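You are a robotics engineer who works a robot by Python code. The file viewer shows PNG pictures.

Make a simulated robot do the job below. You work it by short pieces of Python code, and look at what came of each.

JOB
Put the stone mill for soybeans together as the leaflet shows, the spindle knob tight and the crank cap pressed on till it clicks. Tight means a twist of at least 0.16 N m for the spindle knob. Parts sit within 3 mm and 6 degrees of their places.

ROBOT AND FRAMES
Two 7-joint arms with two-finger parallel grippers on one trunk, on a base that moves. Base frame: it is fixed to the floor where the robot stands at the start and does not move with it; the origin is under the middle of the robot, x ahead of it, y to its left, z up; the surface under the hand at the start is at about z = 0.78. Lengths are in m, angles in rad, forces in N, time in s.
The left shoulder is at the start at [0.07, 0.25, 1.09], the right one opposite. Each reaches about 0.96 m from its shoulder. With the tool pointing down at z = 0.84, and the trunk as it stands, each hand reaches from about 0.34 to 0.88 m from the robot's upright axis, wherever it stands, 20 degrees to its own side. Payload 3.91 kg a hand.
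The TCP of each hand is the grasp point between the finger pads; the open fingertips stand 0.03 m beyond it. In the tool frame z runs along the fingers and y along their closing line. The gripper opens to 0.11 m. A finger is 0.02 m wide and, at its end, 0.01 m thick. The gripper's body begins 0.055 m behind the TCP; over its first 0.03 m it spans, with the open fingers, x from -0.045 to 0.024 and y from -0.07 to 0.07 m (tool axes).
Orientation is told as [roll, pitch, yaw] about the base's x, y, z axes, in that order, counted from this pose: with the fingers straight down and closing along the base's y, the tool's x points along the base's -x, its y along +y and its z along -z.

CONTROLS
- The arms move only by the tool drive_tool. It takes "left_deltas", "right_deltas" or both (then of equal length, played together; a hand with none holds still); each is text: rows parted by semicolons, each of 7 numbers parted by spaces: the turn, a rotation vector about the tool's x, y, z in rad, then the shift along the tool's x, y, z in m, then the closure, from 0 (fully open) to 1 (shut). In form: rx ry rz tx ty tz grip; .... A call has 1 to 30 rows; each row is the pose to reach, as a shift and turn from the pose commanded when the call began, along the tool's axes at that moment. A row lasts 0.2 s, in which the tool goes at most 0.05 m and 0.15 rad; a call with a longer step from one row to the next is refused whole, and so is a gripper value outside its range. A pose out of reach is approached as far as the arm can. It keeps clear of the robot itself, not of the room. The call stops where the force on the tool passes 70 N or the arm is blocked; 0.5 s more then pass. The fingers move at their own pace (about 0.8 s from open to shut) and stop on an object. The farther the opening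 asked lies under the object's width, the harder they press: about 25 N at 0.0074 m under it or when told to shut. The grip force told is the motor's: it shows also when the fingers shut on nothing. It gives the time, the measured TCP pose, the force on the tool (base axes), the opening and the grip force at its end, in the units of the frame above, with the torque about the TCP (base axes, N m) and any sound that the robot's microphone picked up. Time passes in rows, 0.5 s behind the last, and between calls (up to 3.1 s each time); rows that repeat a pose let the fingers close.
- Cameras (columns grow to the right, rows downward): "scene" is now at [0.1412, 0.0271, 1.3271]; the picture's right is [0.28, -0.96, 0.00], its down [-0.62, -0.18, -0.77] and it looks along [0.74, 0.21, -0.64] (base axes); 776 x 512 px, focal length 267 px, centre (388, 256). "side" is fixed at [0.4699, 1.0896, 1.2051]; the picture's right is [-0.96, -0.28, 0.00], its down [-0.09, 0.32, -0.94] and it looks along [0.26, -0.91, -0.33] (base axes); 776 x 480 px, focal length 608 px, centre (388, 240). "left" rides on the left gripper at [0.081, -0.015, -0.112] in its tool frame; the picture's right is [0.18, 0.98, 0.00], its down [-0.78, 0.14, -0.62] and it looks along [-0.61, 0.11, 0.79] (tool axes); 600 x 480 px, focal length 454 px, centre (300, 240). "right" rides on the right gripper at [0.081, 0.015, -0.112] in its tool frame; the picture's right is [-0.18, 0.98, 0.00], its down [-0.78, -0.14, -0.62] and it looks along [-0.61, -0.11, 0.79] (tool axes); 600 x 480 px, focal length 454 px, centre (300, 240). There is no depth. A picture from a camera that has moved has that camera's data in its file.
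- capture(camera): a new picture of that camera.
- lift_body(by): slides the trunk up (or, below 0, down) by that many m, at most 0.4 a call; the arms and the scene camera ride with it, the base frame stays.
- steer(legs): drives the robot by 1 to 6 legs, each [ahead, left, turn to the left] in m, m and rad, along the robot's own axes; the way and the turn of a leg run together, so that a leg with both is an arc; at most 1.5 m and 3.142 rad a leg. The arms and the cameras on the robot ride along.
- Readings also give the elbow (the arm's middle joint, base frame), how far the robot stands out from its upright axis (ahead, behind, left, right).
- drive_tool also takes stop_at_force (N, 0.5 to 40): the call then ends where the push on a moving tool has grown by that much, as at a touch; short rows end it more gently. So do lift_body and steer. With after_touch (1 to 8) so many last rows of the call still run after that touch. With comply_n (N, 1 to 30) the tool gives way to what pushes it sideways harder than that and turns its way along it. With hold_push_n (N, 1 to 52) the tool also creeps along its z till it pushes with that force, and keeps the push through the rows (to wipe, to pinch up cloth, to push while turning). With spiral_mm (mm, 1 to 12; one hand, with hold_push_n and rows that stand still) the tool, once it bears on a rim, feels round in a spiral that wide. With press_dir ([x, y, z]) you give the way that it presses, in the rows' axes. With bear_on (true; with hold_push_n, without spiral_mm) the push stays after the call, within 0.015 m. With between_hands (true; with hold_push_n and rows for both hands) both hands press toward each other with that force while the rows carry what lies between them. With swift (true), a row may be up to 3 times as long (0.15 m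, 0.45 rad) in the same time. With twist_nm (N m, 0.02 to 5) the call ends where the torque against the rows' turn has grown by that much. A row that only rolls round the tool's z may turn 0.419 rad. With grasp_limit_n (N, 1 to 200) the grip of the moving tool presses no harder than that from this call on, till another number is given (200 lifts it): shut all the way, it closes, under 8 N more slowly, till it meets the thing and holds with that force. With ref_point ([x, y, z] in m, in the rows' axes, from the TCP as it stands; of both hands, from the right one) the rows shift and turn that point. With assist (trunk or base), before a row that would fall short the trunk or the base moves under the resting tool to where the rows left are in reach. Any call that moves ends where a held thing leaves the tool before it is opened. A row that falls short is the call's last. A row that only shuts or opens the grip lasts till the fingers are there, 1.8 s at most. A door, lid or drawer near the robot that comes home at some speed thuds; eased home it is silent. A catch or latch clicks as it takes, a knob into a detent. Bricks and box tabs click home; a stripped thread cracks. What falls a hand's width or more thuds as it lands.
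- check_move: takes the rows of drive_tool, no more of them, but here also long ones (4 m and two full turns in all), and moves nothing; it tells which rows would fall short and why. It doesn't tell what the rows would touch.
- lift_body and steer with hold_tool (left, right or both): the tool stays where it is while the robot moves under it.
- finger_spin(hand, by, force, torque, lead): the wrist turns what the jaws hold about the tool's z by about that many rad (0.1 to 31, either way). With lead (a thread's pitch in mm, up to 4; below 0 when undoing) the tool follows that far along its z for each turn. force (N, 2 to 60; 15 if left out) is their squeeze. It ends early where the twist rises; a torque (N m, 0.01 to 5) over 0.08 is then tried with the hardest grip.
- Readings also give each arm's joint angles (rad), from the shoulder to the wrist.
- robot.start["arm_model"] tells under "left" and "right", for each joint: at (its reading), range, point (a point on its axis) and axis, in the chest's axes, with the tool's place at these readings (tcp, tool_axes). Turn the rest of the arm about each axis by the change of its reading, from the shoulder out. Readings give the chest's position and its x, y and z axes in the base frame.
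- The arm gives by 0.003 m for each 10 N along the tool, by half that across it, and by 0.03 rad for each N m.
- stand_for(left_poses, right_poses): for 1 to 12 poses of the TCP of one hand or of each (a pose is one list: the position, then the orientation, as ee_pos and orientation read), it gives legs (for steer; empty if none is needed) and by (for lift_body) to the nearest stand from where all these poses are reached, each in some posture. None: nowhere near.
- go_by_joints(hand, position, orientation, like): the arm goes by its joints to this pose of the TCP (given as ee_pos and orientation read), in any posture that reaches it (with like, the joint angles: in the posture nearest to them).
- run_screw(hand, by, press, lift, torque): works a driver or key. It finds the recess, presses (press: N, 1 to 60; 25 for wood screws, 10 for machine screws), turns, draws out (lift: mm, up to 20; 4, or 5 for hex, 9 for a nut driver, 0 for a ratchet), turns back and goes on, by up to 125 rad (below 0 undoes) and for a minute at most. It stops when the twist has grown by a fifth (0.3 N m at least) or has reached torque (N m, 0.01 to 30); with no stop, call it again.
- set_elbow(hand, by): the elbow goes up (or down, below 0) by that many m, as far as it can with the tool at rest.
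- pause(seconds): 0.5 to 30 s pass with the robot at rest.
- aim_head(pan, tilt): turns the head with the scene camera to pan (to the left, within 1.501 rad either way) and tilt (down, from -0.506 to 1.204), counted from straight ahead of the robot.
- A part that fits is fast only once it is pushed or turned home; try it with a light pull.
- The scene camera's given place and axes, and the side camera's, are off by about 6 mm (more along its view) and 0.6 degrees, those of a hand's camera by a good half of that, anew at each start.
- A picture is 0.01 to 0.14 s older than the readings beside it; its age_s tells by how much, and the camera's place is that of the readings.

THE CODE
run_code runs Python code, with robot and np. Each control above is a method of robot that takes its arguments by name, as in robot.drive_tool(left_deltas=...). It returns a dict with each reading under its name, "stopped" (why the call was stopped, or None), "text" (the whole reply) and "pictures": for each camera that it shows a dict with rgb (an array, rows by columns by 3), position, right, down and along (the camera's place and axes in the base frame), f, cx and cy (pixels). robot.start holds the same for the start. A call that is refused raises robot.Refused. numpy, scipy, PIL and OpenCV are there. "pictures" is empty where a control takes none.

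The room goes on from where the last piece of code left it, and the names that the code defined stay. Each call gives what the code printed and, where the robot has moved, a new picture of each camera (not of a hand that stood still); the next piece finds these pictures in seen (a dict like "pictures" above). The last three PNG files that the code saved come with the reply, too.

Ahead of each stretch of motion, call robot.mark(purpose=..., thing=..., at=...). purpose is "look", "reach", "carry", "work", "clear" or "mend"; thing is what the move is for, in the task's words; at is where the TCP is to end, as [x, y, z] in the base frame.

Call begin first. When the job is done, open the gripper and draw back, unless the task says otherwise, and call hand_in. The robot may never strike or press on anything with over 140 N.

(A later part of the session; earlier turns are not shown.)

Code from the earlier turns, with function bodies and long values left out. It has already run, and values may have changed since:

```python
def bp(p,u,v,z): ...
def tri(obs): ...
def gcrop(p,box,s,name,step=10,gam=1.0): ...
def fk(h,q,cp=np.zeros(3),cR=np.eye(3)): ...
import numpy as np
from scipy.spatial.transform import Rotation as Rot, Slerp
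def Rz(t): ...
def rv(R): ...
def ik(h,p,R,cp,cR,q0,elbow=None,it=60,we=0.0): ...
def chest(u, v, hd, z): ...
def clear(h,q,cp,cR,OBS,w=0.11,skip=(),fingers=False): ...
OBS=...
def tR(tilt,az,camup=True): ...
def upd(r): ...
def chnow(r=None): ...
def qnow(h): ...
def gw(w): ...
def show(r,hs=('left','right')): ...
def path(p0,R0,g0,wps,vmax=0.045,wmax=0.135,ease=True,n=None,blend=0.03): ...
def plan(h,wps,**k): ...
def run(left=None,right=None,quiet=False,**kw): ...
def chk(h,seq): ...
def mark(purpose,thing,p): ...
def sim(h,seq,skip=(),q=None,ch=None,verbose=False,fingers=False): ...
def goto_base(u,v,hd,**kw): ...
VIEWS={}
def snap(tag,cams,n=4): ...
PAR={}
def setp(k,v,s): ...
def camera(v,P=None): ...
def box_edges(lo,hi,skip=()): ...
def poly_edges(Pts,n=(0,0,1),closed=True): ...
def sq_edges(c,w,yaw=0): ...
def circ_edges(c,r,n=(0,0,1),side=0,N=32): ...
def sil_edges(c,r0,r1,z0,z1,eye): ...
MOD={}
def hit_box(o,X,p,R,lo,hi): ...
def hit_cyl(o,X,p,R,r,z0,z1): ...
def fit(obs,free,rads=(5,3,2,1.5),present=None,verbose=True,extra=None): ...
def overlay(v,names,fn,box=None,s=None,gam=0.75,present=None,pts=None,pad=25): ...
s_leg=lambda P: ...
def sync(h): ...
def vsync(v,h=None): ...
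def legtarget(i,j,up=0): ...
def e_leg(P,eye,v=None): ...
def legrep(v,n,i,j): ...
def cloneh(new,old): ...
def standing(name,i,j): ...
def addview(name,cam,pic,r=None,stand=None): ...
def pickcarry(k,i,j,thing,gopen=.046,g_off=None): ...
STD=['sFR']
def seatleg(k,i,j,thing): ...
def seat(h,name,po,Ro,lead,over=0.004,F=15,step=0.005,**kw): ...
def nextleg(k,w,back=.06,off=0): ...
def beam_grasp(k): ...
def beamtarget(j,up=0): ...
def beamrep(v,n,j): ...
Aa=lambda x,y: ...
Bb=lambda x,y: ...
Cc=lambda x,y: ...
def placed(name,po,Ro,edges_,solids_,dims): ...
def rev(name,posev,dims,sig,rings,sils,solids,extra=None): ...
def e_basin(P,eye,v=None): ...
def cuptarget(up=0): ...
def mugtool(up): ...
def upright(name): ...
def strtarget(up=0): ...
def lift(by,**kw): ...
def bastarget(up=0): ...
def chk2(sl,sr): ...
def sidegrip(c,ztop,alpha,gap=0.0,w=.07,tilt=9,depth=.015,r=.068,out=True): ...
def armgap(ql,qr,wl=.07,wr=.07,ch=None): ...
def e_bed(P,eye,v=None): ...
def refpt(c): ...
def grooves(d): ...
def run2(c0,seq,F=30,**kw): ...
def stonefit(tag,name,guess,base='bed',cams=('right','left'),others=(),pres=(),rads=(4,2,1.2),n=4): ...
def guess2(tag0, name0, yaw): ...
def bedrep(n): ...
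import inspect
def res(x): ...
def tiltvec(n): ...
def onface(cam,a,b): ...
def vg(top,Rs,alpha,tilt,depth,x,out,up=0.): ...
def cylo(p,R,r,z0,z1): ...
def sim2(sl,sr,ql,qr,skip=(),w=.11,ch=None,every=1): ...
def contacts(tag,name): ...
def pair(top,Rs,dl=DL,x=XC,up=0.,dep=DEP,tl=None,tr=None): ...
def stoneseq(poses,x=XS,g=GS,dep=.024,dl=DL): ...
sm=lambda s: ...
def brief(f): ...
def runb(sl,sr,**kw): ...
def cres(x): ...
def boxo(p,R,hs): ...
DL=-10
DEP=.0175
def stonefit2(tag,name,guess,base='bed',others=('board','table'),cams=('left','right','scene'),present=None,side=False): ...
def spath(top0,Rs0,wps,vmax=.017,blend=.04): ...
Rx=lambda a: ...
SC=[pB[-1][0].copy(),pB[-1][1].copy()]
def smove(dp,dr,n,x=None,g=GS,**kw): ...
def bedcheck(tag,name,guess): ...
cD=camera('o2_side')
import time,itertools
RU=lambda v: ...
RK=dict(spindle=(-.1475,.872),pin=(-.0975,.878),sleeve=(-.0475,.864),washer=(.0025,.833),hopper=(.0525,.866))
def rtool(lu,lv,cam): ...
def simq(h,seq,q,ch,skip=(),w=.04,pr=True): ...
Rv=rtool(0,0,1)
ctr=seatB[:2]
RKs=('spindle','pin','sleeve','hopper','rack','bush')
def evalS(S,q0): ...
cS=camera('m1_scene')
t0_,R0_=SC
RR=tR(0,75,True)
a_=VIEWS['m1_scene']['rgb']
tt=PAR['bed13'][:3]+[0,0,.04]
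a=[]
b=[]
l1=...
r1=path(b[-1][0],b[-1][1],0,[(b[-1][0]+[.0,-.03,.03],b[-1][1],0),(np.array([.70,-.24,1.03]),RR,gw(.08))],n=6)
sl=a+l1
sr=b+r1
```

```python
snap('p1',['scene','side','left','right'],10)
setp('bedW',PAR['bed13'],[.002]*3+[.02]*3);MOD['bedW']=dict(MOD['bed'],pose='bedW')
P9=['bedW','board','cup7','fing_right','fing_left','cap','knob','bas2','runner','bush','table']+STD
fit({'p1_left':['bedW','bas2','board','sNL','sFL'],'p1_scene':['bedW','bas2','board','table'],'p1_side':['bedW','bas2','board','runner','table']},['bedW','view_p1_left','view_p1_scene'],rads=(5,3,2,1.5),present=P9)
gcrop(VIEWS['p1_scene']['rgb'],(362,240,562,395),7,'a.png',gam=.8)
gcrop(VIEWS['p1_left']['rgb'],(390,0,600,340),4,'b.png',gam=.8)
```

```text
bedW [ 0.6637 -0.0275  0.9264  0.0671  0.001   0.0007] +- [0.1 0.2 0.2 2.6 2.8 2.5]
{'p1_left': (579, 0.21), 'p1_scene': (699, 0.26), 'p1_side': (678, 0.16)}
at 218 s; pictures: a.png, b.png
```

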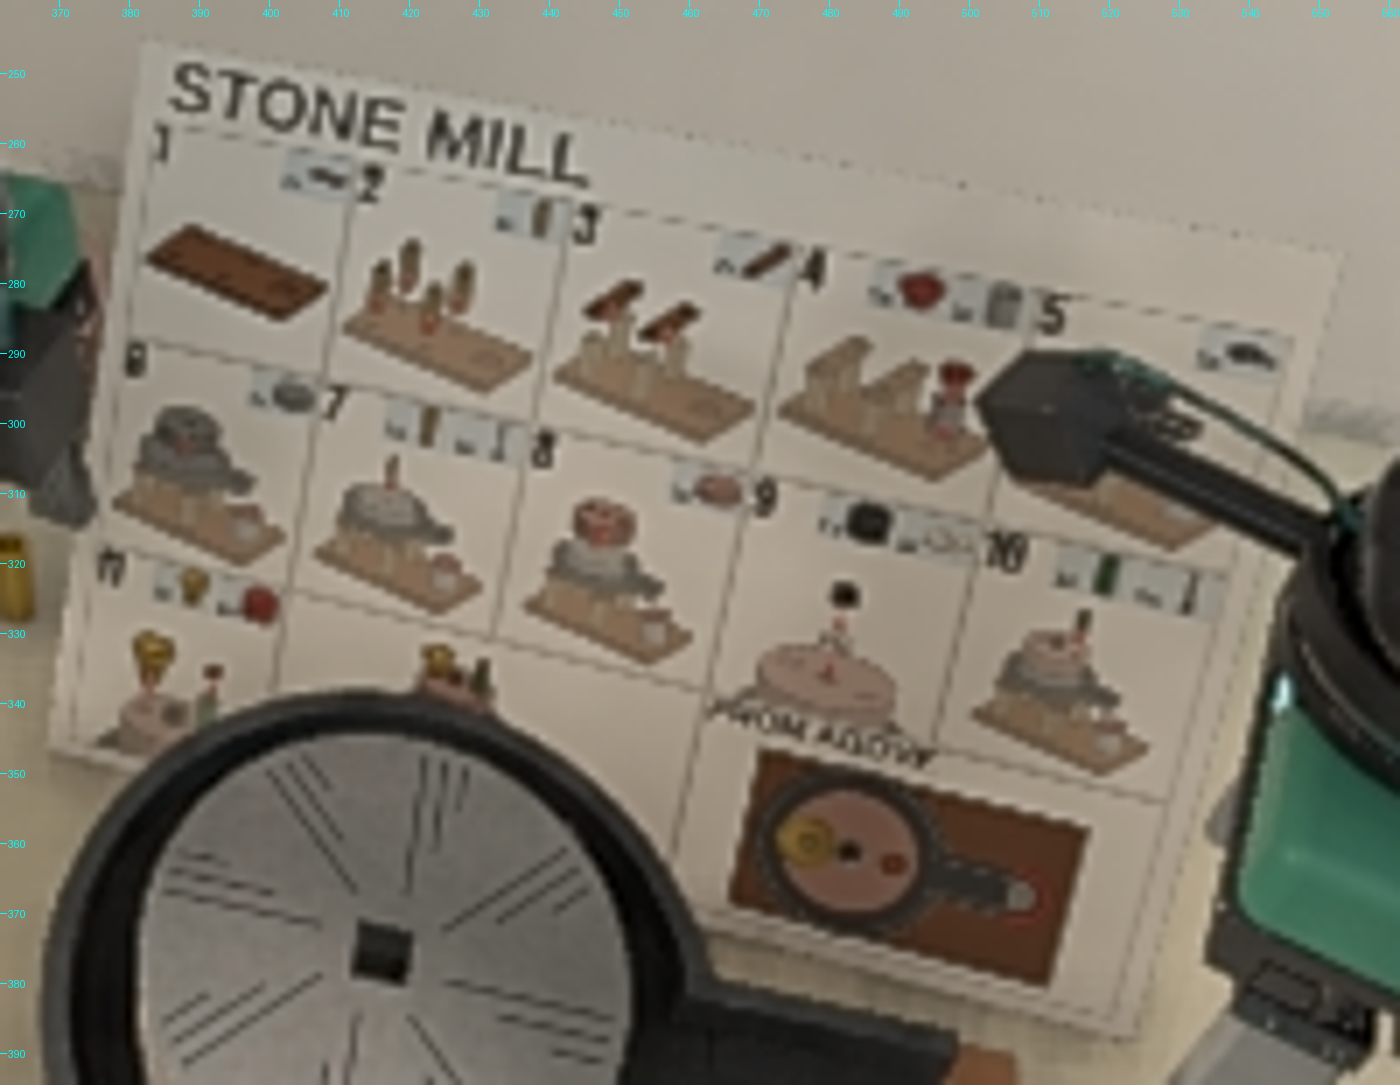

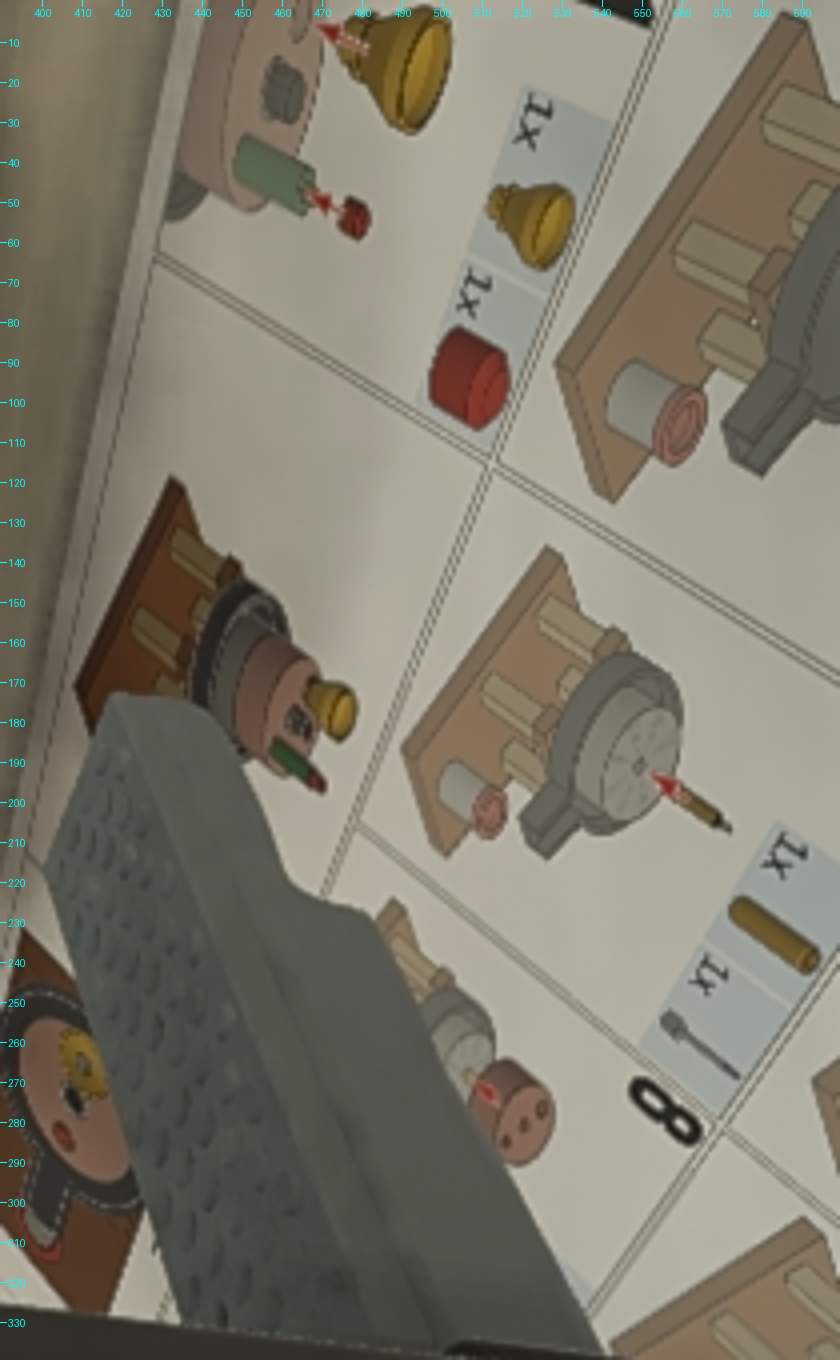

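```python
mark('reach','spindle',np.array([1.0533,-.1475,.872]))
r=lift(1.36-chnow()[0][2])
r=goto_base(.255,.15,-57);show(r)
r=upd(robot.aim_head(pan=.85,tilt=.85))
print(r['text'])
```

```text
chest [ 0.2623 -0.0809  1.3601] None
base [ 0.2571  0.1507 -0.9941]
t 222.8 stopped: None
  left p [ 0.6543 -0.1227  1.1561] z [-0.128 -0.058 -0.99 ] x [ 0.911  0.387 -0.141] F [ 0.6 -0.6 -0.3] Tq [-0.01  0.01  0.  ] w 0.0799 ff 0.1 q [ 1.36  0.93 -1.38  2.22  1.55 -1.54 -0.47]
  right p [ 0.3642 -0.3052  1.1428] z [-0.002  0.003 -1.   ] x [ 0.953  0.303 -0.001] F [-0.   0.3 -0.1] Tq [0.01 0.02 0.01] w 0.0797 ff 0.0 q [ 1.23  0.76 -1.26  2.21 -1.73  1.77  0.1 ]
  | stops so far: 1, the hardest at 72 N
time: 224.2
left_ee_pos: [0.6616, 0.0732, 1.1569]
left_orientation: [0.003, -0.141, -2.446]
left_force: [0.6, 0.4, -0.8]
left_torque: [-0.01, -0.02, -0.02]
left_grip_width: 0.0799
left_finger_force: 0.0
left_joint angles: [1.365, 0.934, -1.375, 2.22, 1.55, -1.539, -0.471]
left_elbow: [0.8044, 0.4363, 1.3125]
right_ee_pos: [0.437, -0.1871, 1.1415]
right_orientation: [-0.003, -0.001, -2.54]
right_force: [0.1, 0.1, 0.1]
right_torque: [-0.01, 0.0, 0.01]
right_grip_width: 0.0797
right_finger_force: 0.1
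right_joint angles: [1.225, 0.759, -1.262, 2.215, -1.733, 1.77, 0.096]
right_elbow: [0.1421, -0.4042, 1.2662]
trunk travel left (down, up): [-0.796, 0.144]
robot x, y, heading: [0.2023, 0.2187, -0.699]
stands out: [0.509, 0.29, 0.634, 0.589]
chest position: [0.2031, 0.2149, 1.3607]
chest axes: [[0.7647, -0.6444, -0.0035], [0.6444, 0.7647, -0.0002], [0.0029, -0.0021, 1.0]]
head pan, tilt: [0.848, 0.85]
stops so far: 1, the hardest at 72 N
at 224 s; pictures: scene, right, left, side
```

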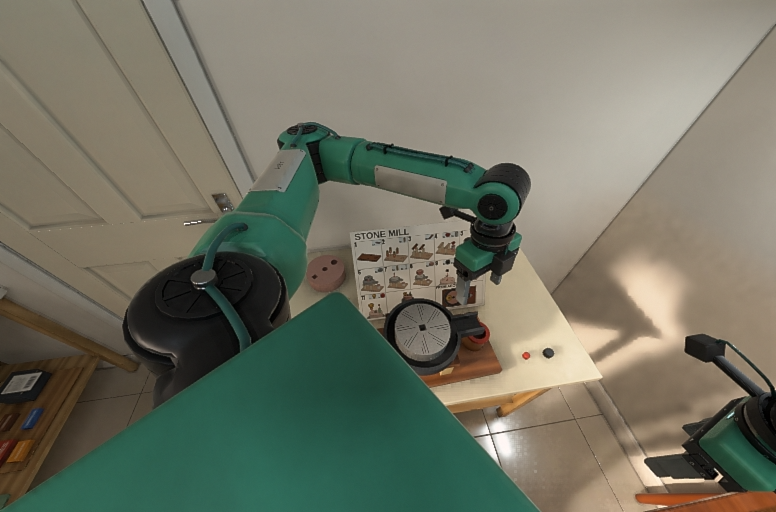

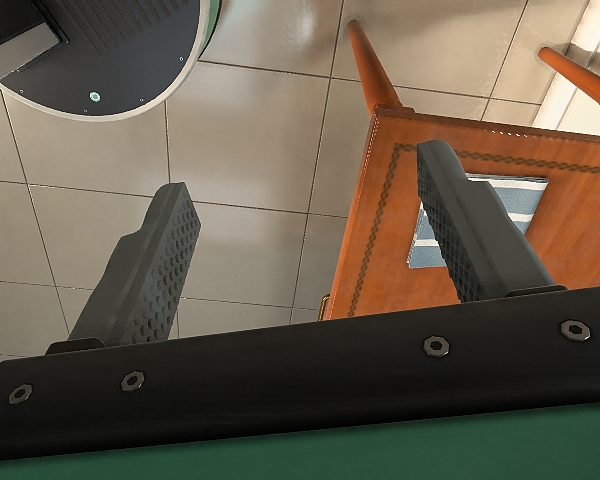

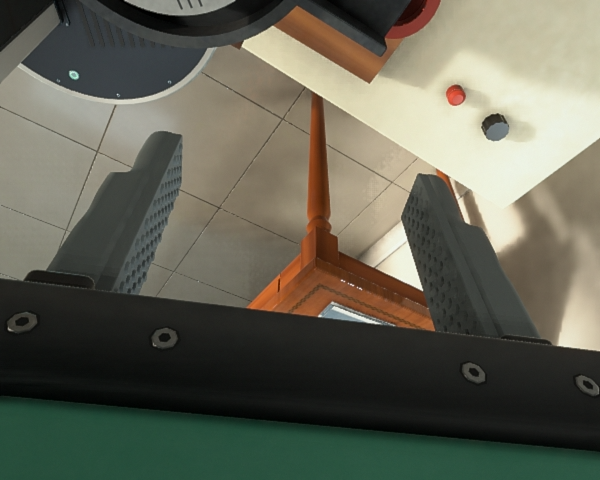

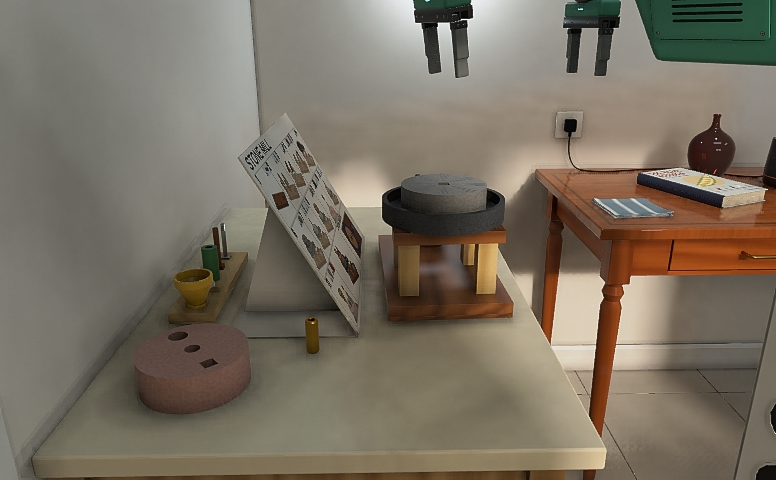

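```python
sync('left');sync('right')
hS=np.array([1.0533,-.1475,.925])
s=plan('left',[(np.array([.88,-.10,1.16]),Rz(-.35)@Rv,gw(.05)),(np.array([1.05,-.13,1.14]),Rv,gw(.035)),(hS+[0,0,.08],Rv,gw(.03)),(hS,Rv,gw(.03))],blend=.05)
q=sim('left',s,fingers=True);t_=chk('left',s)
for a in s: print(a[0])
```

```text
sim left rows 17 worst (0.0303, 'spindle', 'fing', 16) ikerr 0.0000 q [ 1.13  0.8  -1.44  0.9   1.45 -1.24 -0.48]
check left : every row is in reach
[ 0.6678 -0.1206  1.156 ]
[ 0.6929 -0.1181  1.1564]
[ 0.7288 -0.1147  1.1571]
[ 0.7646 -0.1112  1.1578]
[ 0.8005 -0.1077  1.1585]
[ 0.8364 -0.1042  1.1592]
[ 0.8739 -0.1033  1.1585]
[ 0.9143 -0.1065  1.1557]
[ 0.9572 -0.1136  1.1509]
[ 1.0005 -0.1213  1.1458]
[ 1.0327 -0.1284  1.1306]
[ 1.0493 -0.1348  1.1009]
[ 1.052  -0.1406  1.0586]
[ 1.0528 -0.1449  1.0146]
[ 1.0533 -0.1473  0.9706]
[ 1.0533 -0.1475  0.9396]
[ 1.0533 -0.1475  0.925 ]
at 224 s; pictures: scene, side
```

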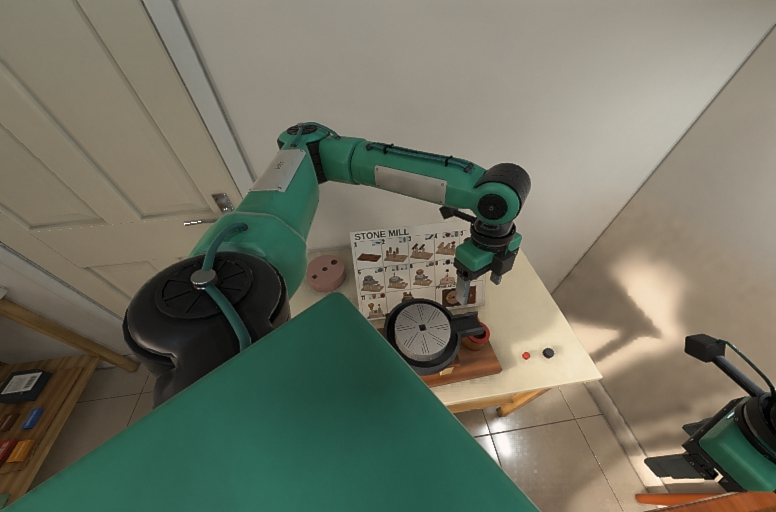

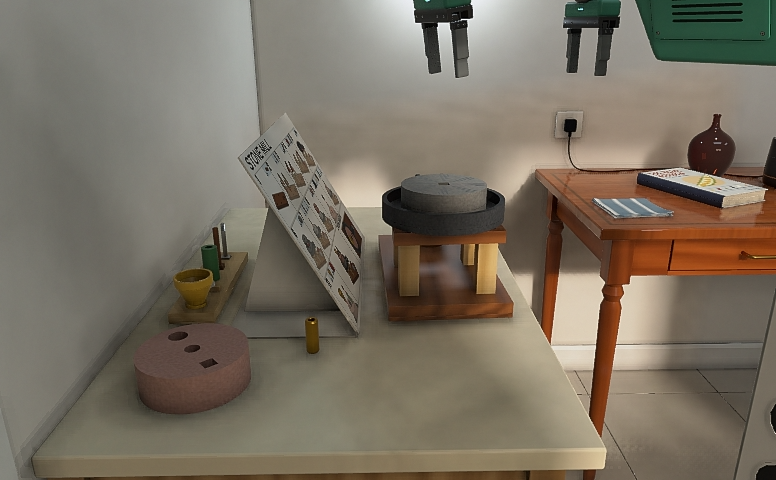

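```python
r=run(left=s)
snap('q1',['left','side','scene'],8)
gcrop(VIEWS['q1_left']['rgb'],(150,0,450,240),4.5,'a.png',gam=.7)
gcrop(VIEWS['q1_side']['rgb'],(140,20,420,330),4,'b.png',gam=.7)
```

```text
t 228.2 stopped: None
  left p [ 1.0529 -0.1481  0.9252] z [-0.001 -0.    -1.   ] x [-0.002  1.    -0.   ] F [0.3 0.2 0.8] Tq [-0.01  0.01 -0.01] w 0.0308 ff 0.0 q [ 1.13  0.82 -1.43  0.93  1.43 -1.24 -0.46]
  | left joints allow a turn about the tool's z of: [2.443, -3.491]
  | stops so far: 1, the hardest at 72 N
at 228 s; pictures: scene, left, side, a.png, b.png
```

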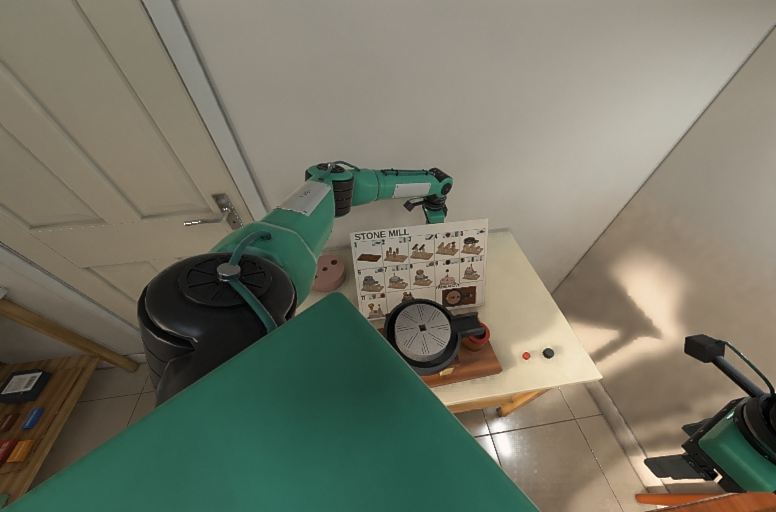

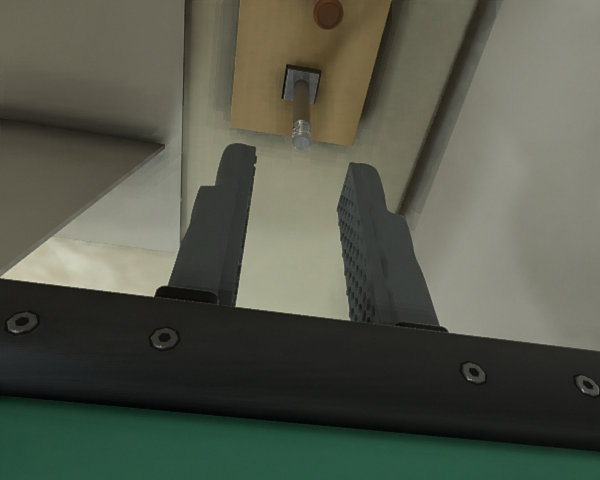

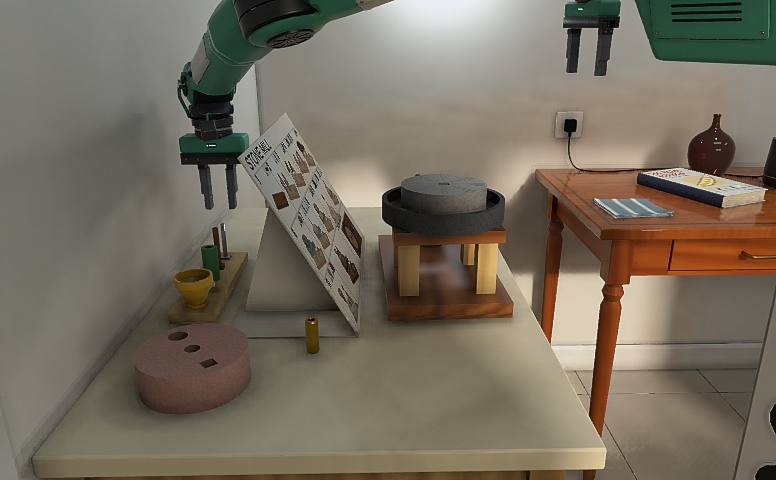

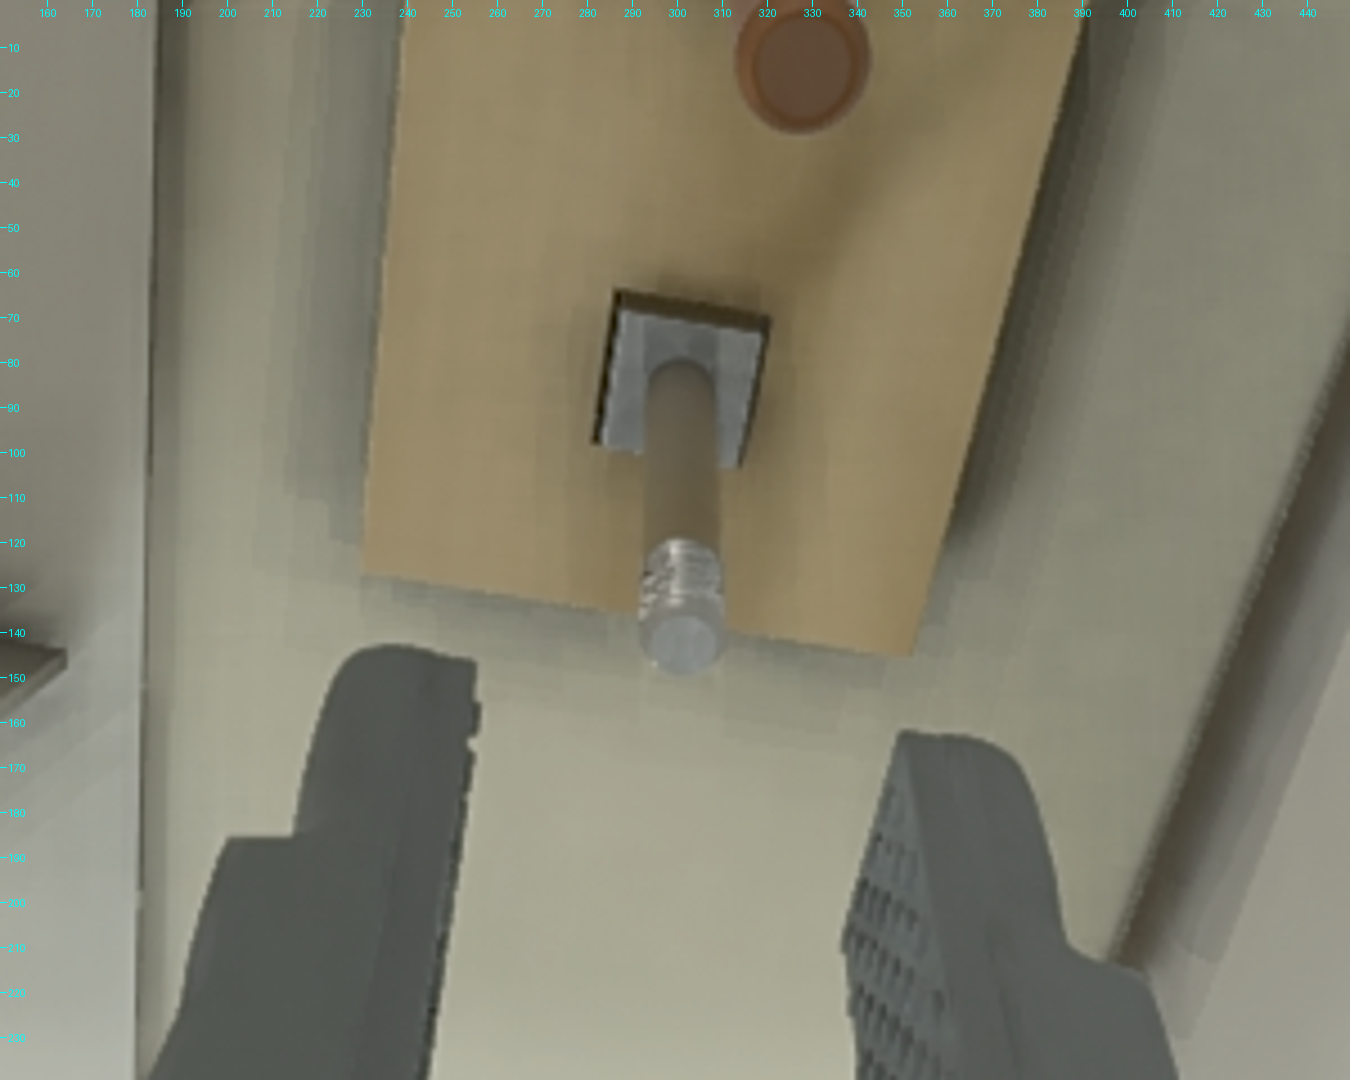

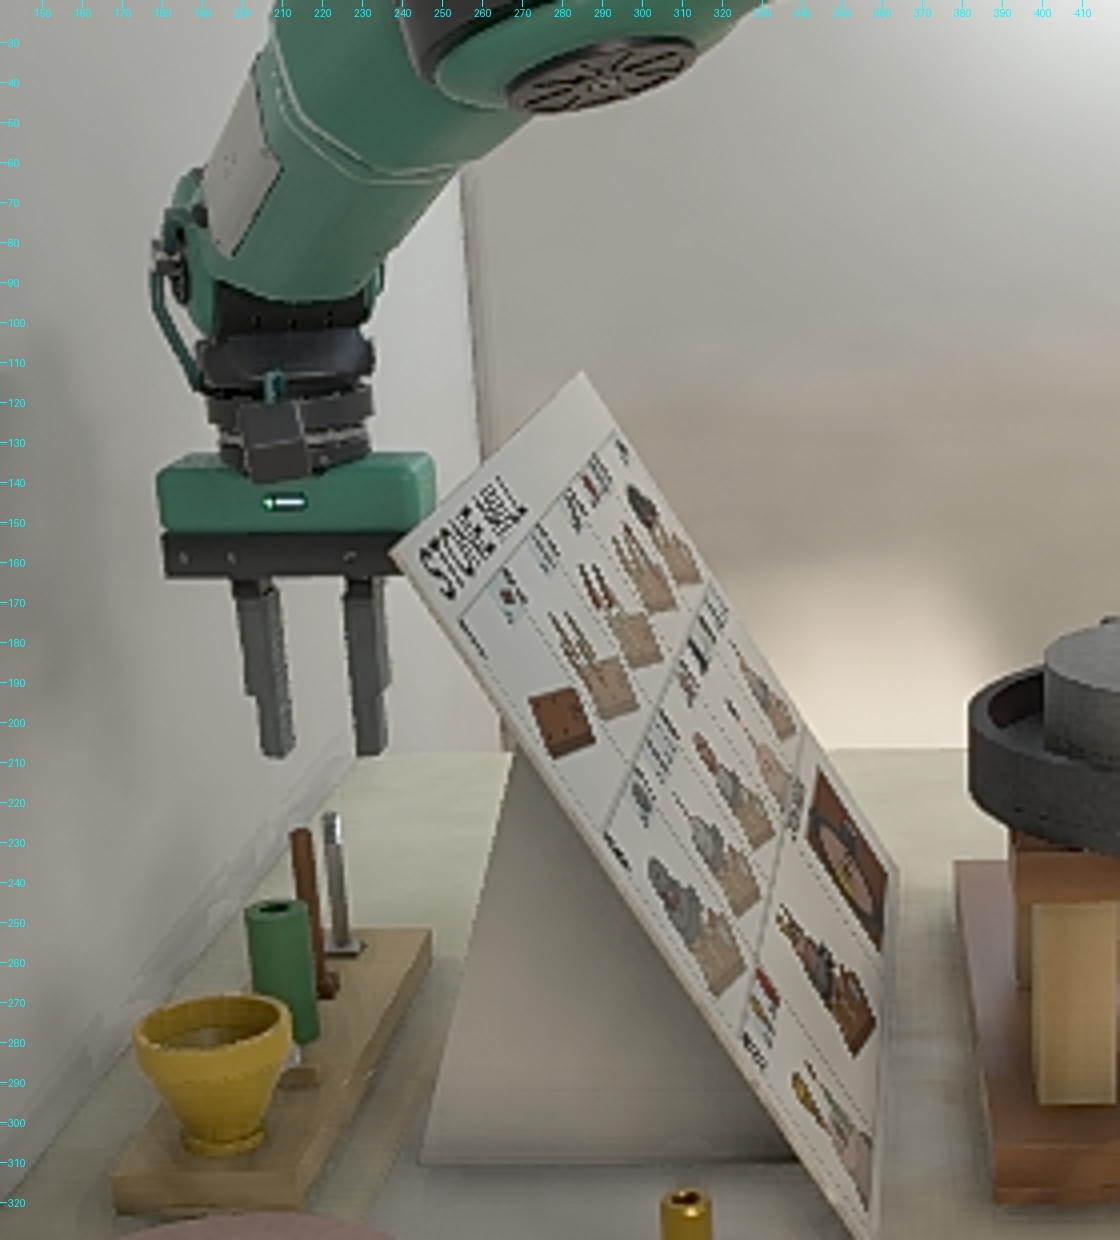

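```python
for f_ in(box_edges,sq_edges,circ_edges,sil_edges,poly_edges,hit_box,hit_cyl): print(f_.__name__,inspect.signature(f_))
for f_ in(e_bed,e_leg,s_leg,sq_edges,box_edges): brief(f_)
print(MOD['bush']['solids'](PAR),MOD['board']['solids'](PAR),MOD['runner']['solids'](PAR),PAR['d_runner'],PAR['d_bush'])
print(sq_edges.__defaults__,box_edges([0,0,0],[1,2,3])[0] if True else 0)
```

```text
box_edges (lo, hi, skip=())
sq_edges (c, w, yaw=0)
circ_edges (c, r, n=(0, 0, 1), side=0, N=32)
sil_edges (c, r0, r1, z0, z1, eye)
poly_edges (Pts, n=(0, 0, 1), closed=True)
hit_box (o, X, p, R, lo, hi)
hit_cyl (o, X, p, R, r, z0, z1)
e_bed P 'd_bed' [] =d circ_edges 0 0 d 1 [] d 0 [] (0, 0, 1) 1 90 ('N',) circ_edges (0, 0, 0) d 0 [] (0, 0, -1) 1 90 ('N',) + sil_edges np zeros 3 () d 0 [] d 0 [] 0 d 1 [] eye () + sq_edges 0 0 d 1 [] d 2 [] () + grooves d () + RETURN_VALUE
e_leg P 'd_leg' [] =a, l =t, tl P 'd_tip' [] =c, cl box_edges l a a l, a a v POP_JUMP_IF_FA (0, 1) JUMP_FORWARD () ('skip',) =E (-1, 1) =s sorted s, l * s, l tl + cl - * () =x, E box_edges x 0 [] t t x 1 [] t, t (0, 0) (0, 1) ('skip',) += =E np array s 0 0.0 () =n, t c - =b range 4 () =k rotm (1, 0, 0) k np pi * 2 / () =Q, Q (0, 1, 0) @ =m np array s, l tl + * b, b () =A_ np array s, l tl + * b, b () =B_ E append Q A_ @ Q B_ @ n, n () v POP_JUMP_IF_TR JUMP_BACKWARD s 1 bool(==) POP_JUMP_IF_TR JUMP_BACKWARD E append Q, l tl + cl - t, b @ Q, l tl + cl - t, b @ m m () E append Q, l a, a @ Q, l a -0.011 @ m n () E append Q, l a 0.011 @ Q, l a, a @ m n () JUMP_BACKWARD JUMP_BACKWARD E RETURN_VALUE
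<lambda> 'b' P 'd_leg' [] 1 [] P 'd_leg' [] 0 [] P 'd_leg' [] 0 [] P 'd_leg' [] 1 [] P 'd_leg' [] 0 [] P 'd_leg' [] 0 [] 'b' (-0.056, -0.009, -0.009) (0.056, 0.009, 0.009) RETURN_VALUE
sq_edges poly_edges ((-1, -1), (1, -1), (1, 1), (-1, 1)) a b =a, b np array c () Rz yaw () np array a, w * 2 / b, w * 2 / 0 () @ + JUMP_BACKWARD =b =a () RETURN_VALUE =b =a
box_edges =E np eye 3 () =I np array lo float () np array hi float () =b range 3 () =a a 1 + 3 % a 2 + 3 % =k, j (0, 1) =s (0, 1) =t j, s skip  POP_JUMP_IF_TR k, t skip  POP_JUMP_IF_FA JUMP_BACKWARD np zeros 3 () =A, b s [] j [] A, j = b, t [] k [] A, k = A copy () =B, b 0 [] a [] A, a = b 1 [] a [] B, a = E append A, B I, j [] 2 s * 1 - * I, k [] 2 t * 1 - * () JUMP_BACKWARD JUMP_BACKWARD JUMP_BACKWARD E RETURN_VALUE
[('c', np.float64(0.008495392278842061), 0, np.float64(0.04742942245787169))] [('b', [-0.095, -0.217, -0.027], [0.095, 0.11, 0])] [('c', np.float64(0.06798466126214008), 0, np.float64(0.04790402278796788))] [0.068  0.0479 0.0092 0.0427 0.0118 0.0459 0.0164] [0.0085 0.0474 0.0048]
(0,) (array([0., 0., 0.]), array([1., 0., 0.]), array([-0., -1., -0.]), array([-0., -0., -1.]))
at 228 s; pictures: none, as the robot has not moved
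```

```python
setp('d_rack',[.0347,.13,.018],[.002,.004,.002])
setp('rack',[1.052,-.047,.7972,.012],[.003,.004,.002,.02])
MOD['rack']=dict(pose='rack',dims=['d_rack'],edges=lambda P,eye,v=None:box_edges([-P['d_rack'][0],-P['d_rack'][1],-P['d_rack'][2]],[P['d_rack'][0],P['d_rack'][1],0],skip=((2,0),)),solids=lambda P:[('b',[-.034,-.129,-.017],[.034,.129,-.0003])])
def mkrod(name,pose0,d0):
    dn='d_'+name;setp(dn,d0,[.001,.005,.0007,.004])
    def e(P,eye,v=None):
        a,h,r_,l=P[dn]
        return box_edges([-a,-a,-h],[a,a,0])+sil_edges(np.zeros(3),r_,r_,0.002,l-.002,eye)+circ_edges([0,0,l-.001],r_,(0,0,1),1,N=24)+circ_edges([0,0,0],r_,(0,0,0.001),1,N=24)[:0]
    setp(name,pose0,[.003,.003,.003,.05,.02,.02][:len(pose0)])
    MOD[name]=dict(pose=name,dims=[dn],edges=e,solids=lambda P:[('b',[-P[dn][0]*.97,-P[dn][0]*.97,-P[dn][1]],[P[dn][0]*.97,P[dn][0]*.97,-.0002]),('c',P[dn][2]*.97,0,P[dn][3]-.001)])
mkrod('spin',[1.0533,-.1475,.801,.012],[.008,.018,.004,.066])
cq=camera('q1_left');print(tri([(cq,301,142.5),(cD,221.9,222.7)]),tri([(cq,328,14),(cD,214.4,227.2)]))
PR=['rack','spin','fing_left']
fit({'q1_left':['rack','spin'],'i2_right':['rack','spin'],'o2_side':['rack']},['rack','d_rack','spin','d_spin','view_q1_left'],rads=(4,3,2,1.5),present=PR+['h_mug2'][:0])
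print(PAR['view_q1_left'])
overlay('q1_left',['rack','spin'],'a.png',present=PR,box=(215,0,400,165))
overlay('o2_side',['rack','spin'],'b.png',present=PR,box=(160,210,260,330))
```

```text
(array([ 1.0537, -0.1497,  0.864 ]), [array([-1.5,  0.2]), array([-0.4,  0. ])]) (array([ 1.0535, -0.0995,  0.8722]), [array([-0.8,  0.1]), array([-0.2,  0. ])])
rack [ 1.0523 -0.0473  0.7975  0.0119] +- [0.2 0.7 0.4 2.4]
d_rack [0.0351 0.1295 0.018 ] +- [0.1 0.8 2. ]
spin [ 1.0535 -0.1456  0.7997  0.0135] +- [ 0.1  0.3  0.5 13.3]
d_spin [0.0082 0.018  0.004  0.0667] +- [0.1 5.  0.1 0.9]
{'q1_left': (125, 0.19), 'i2_right': (153, 0.11), 'o2_side': (65, 0.2)}
[-0.0003 -0.0014 -0.0005  0.002  -0.001  -0.0006]
a.png q1_left box (215, 0, 400, 165) scale 6.061
b.png o2_side box (160, 210, 260, 330) scale 8.000
at 228 s; pictures: a.png, b.png
```

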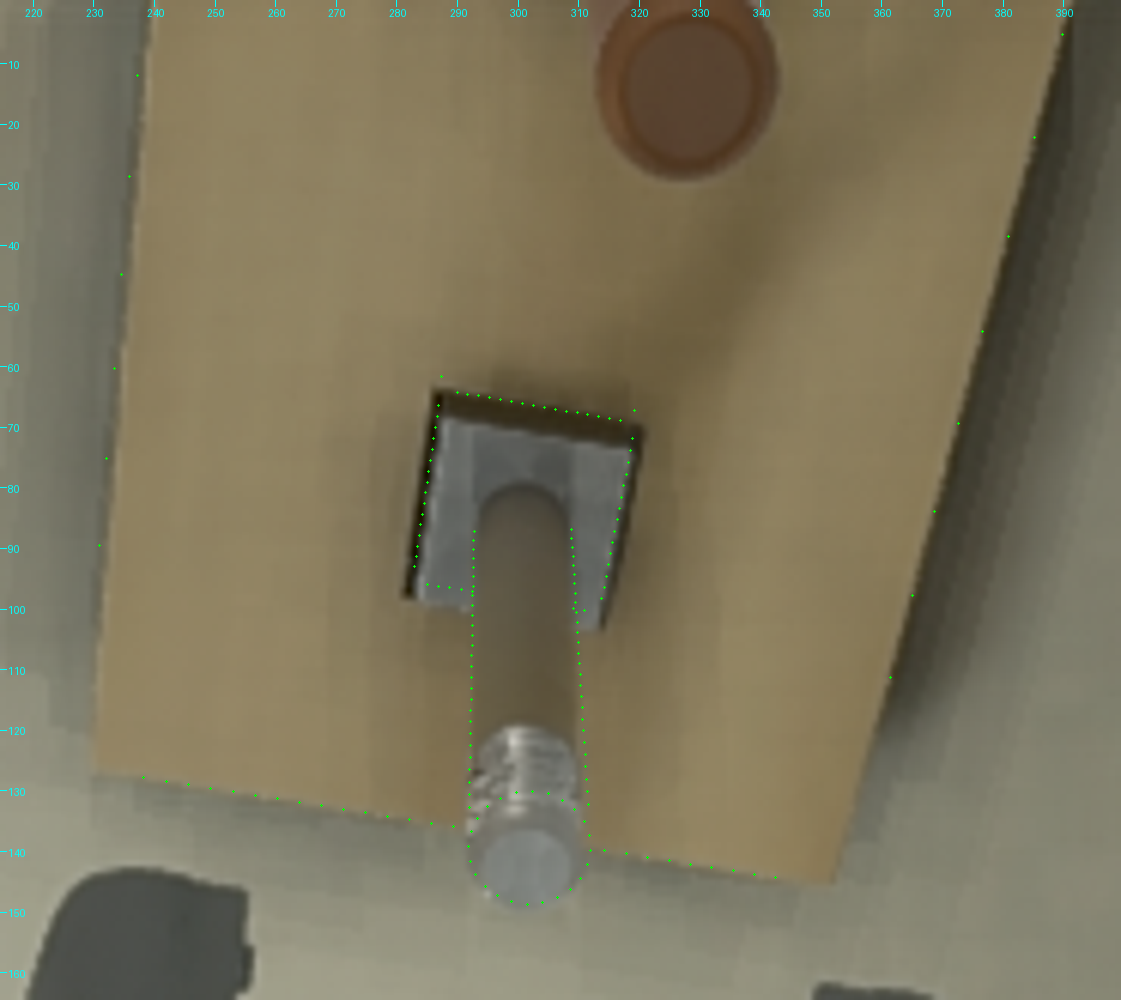

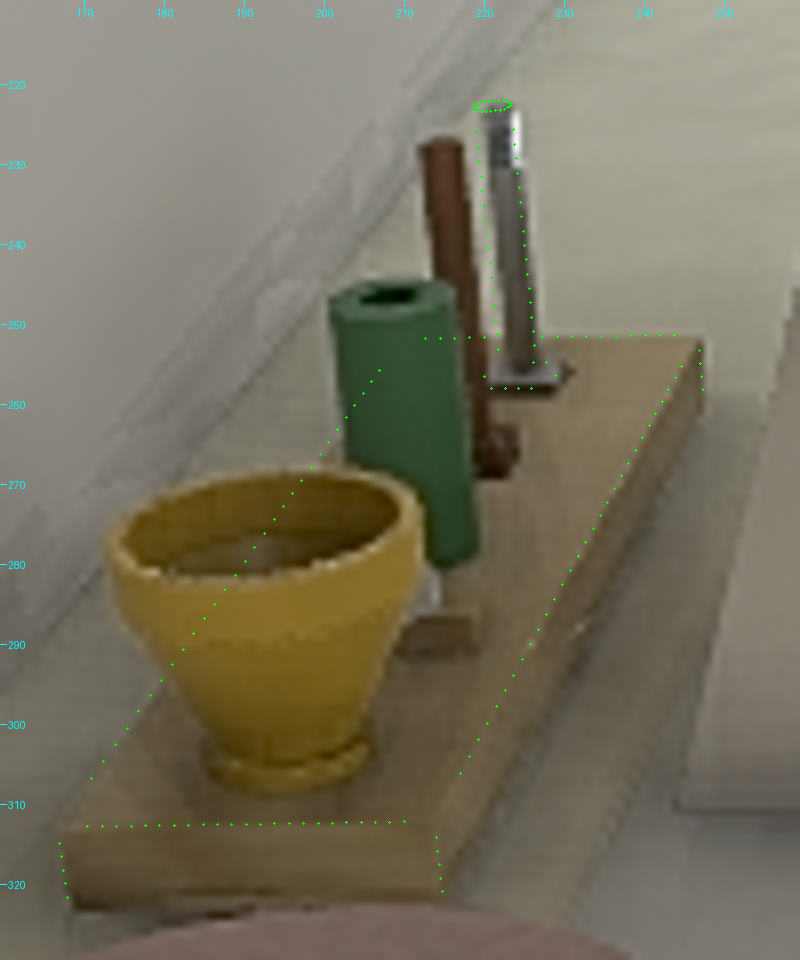

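```python
setp('spin',[1.0535,-.1473,.8015,.012],[.002,.002,.002,.03]);setp('d_spin',[.008,.018,.004,.064],[.0005,.005,.0005,.003])
fit({'q1_left':['rack','spin'],'i2_right':['rack','spin'],'o2_side':['rack','spin']},['rack','d_rack','spin','d_spin','view_q1_left'],rads=(2,1.5,1.2),present=PR)
print(PAR['view_q1_left'])
overlay('q1_left',['rack','spin'],'a.png',present=PR,box=(260,50,340,160),s=10)
```

```text
rack [ 1.0523 -0.0473  0.7975  0.0119] +- [0.2 0.7 0.4 2.4]
d_rack [0.0351 0.1294 0.018 ] +- [0.1 0.8 2. ]
spin [ 1.0536 -0.1469  0.8015  0.0121] +- [ 0.1  0.3  0.4 11.7]
d_spin [0.0081 0.018  0.004  0.063 ] +- [0.1 5.  0.1 0.6]
{'q1_left': (129, 0.13), 'i2_right': (154, 0.11), 'o2_side': (117, 0.39)}
[-0.0004 -0.0014 -0.0008  0.002  -0.0007 -0.0004]
a.png q1_left box (260, 50, 340, 160) scale 10.000
at 228 s; pictures: a.png
```

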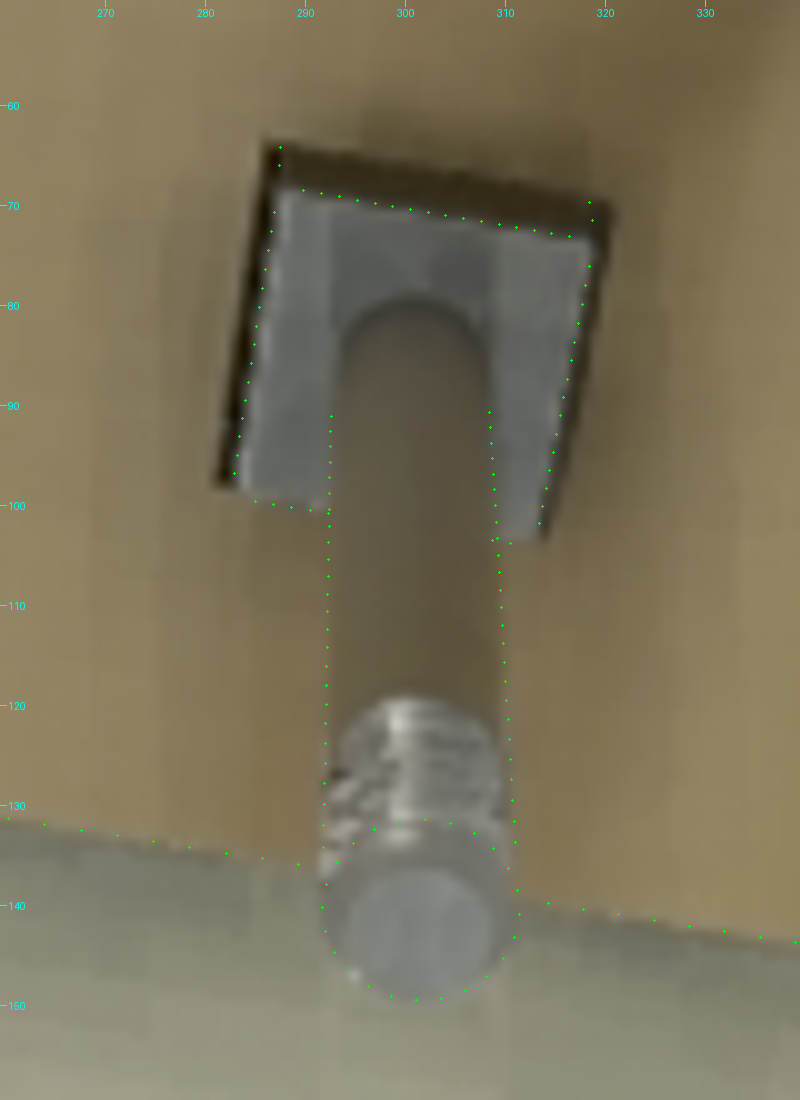

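```python
vsync('q1_left')
Rsp=Rz(PAR['spin'][3])@Rv;gP=np.r_[PAR['spin'][:2],.869]
s=plan('left',[(gP,Rsp,gw(.02))],vmax=.022)+[(gP,Rsp,gw(.02)),(gP,Rsp,1.)]
q=sim('left',s,fingers=True,skip=('spindle',))
mark('reach','spindle',gP)
r=run(left=s)
snap('q2',['left','side'],4)
gcrop(VIEWS['q2_side']['rgb'],(140,40,420,330),4,'b.png',gam=.7)
```

```text
vsync left [-1.0589  0.3567 -1.9834] [0.0038 0.0012 0.0018]
sim left rows 7 worst (0.0207, 'leaf', 'fore', 4) ikerr 0.0001 q [ 1.06  0.71 -1.43  0.74  1.45 -1.16 -0.54]
t 230.7 stopped: None
  left p [ 1.0532 -0.1475  0.872 ] z [-0.004 -0.006 -1.   ] x [-0.008  1.    -0.006] F [ 0.7 -0.   0.1] Tq [-0.01 -0.03  0.02] w 0.0072 ff 25.8 q [ 1.05  0.74 -1.4   0.78  1.44 -1.16 -0.52]
  | left joints allow a turn about the tool's z of: [2.443, -3.491]
  | stops so far: 1, the hardest at 72 N
at 231 s; pictures: scene, left, side, b.png
```

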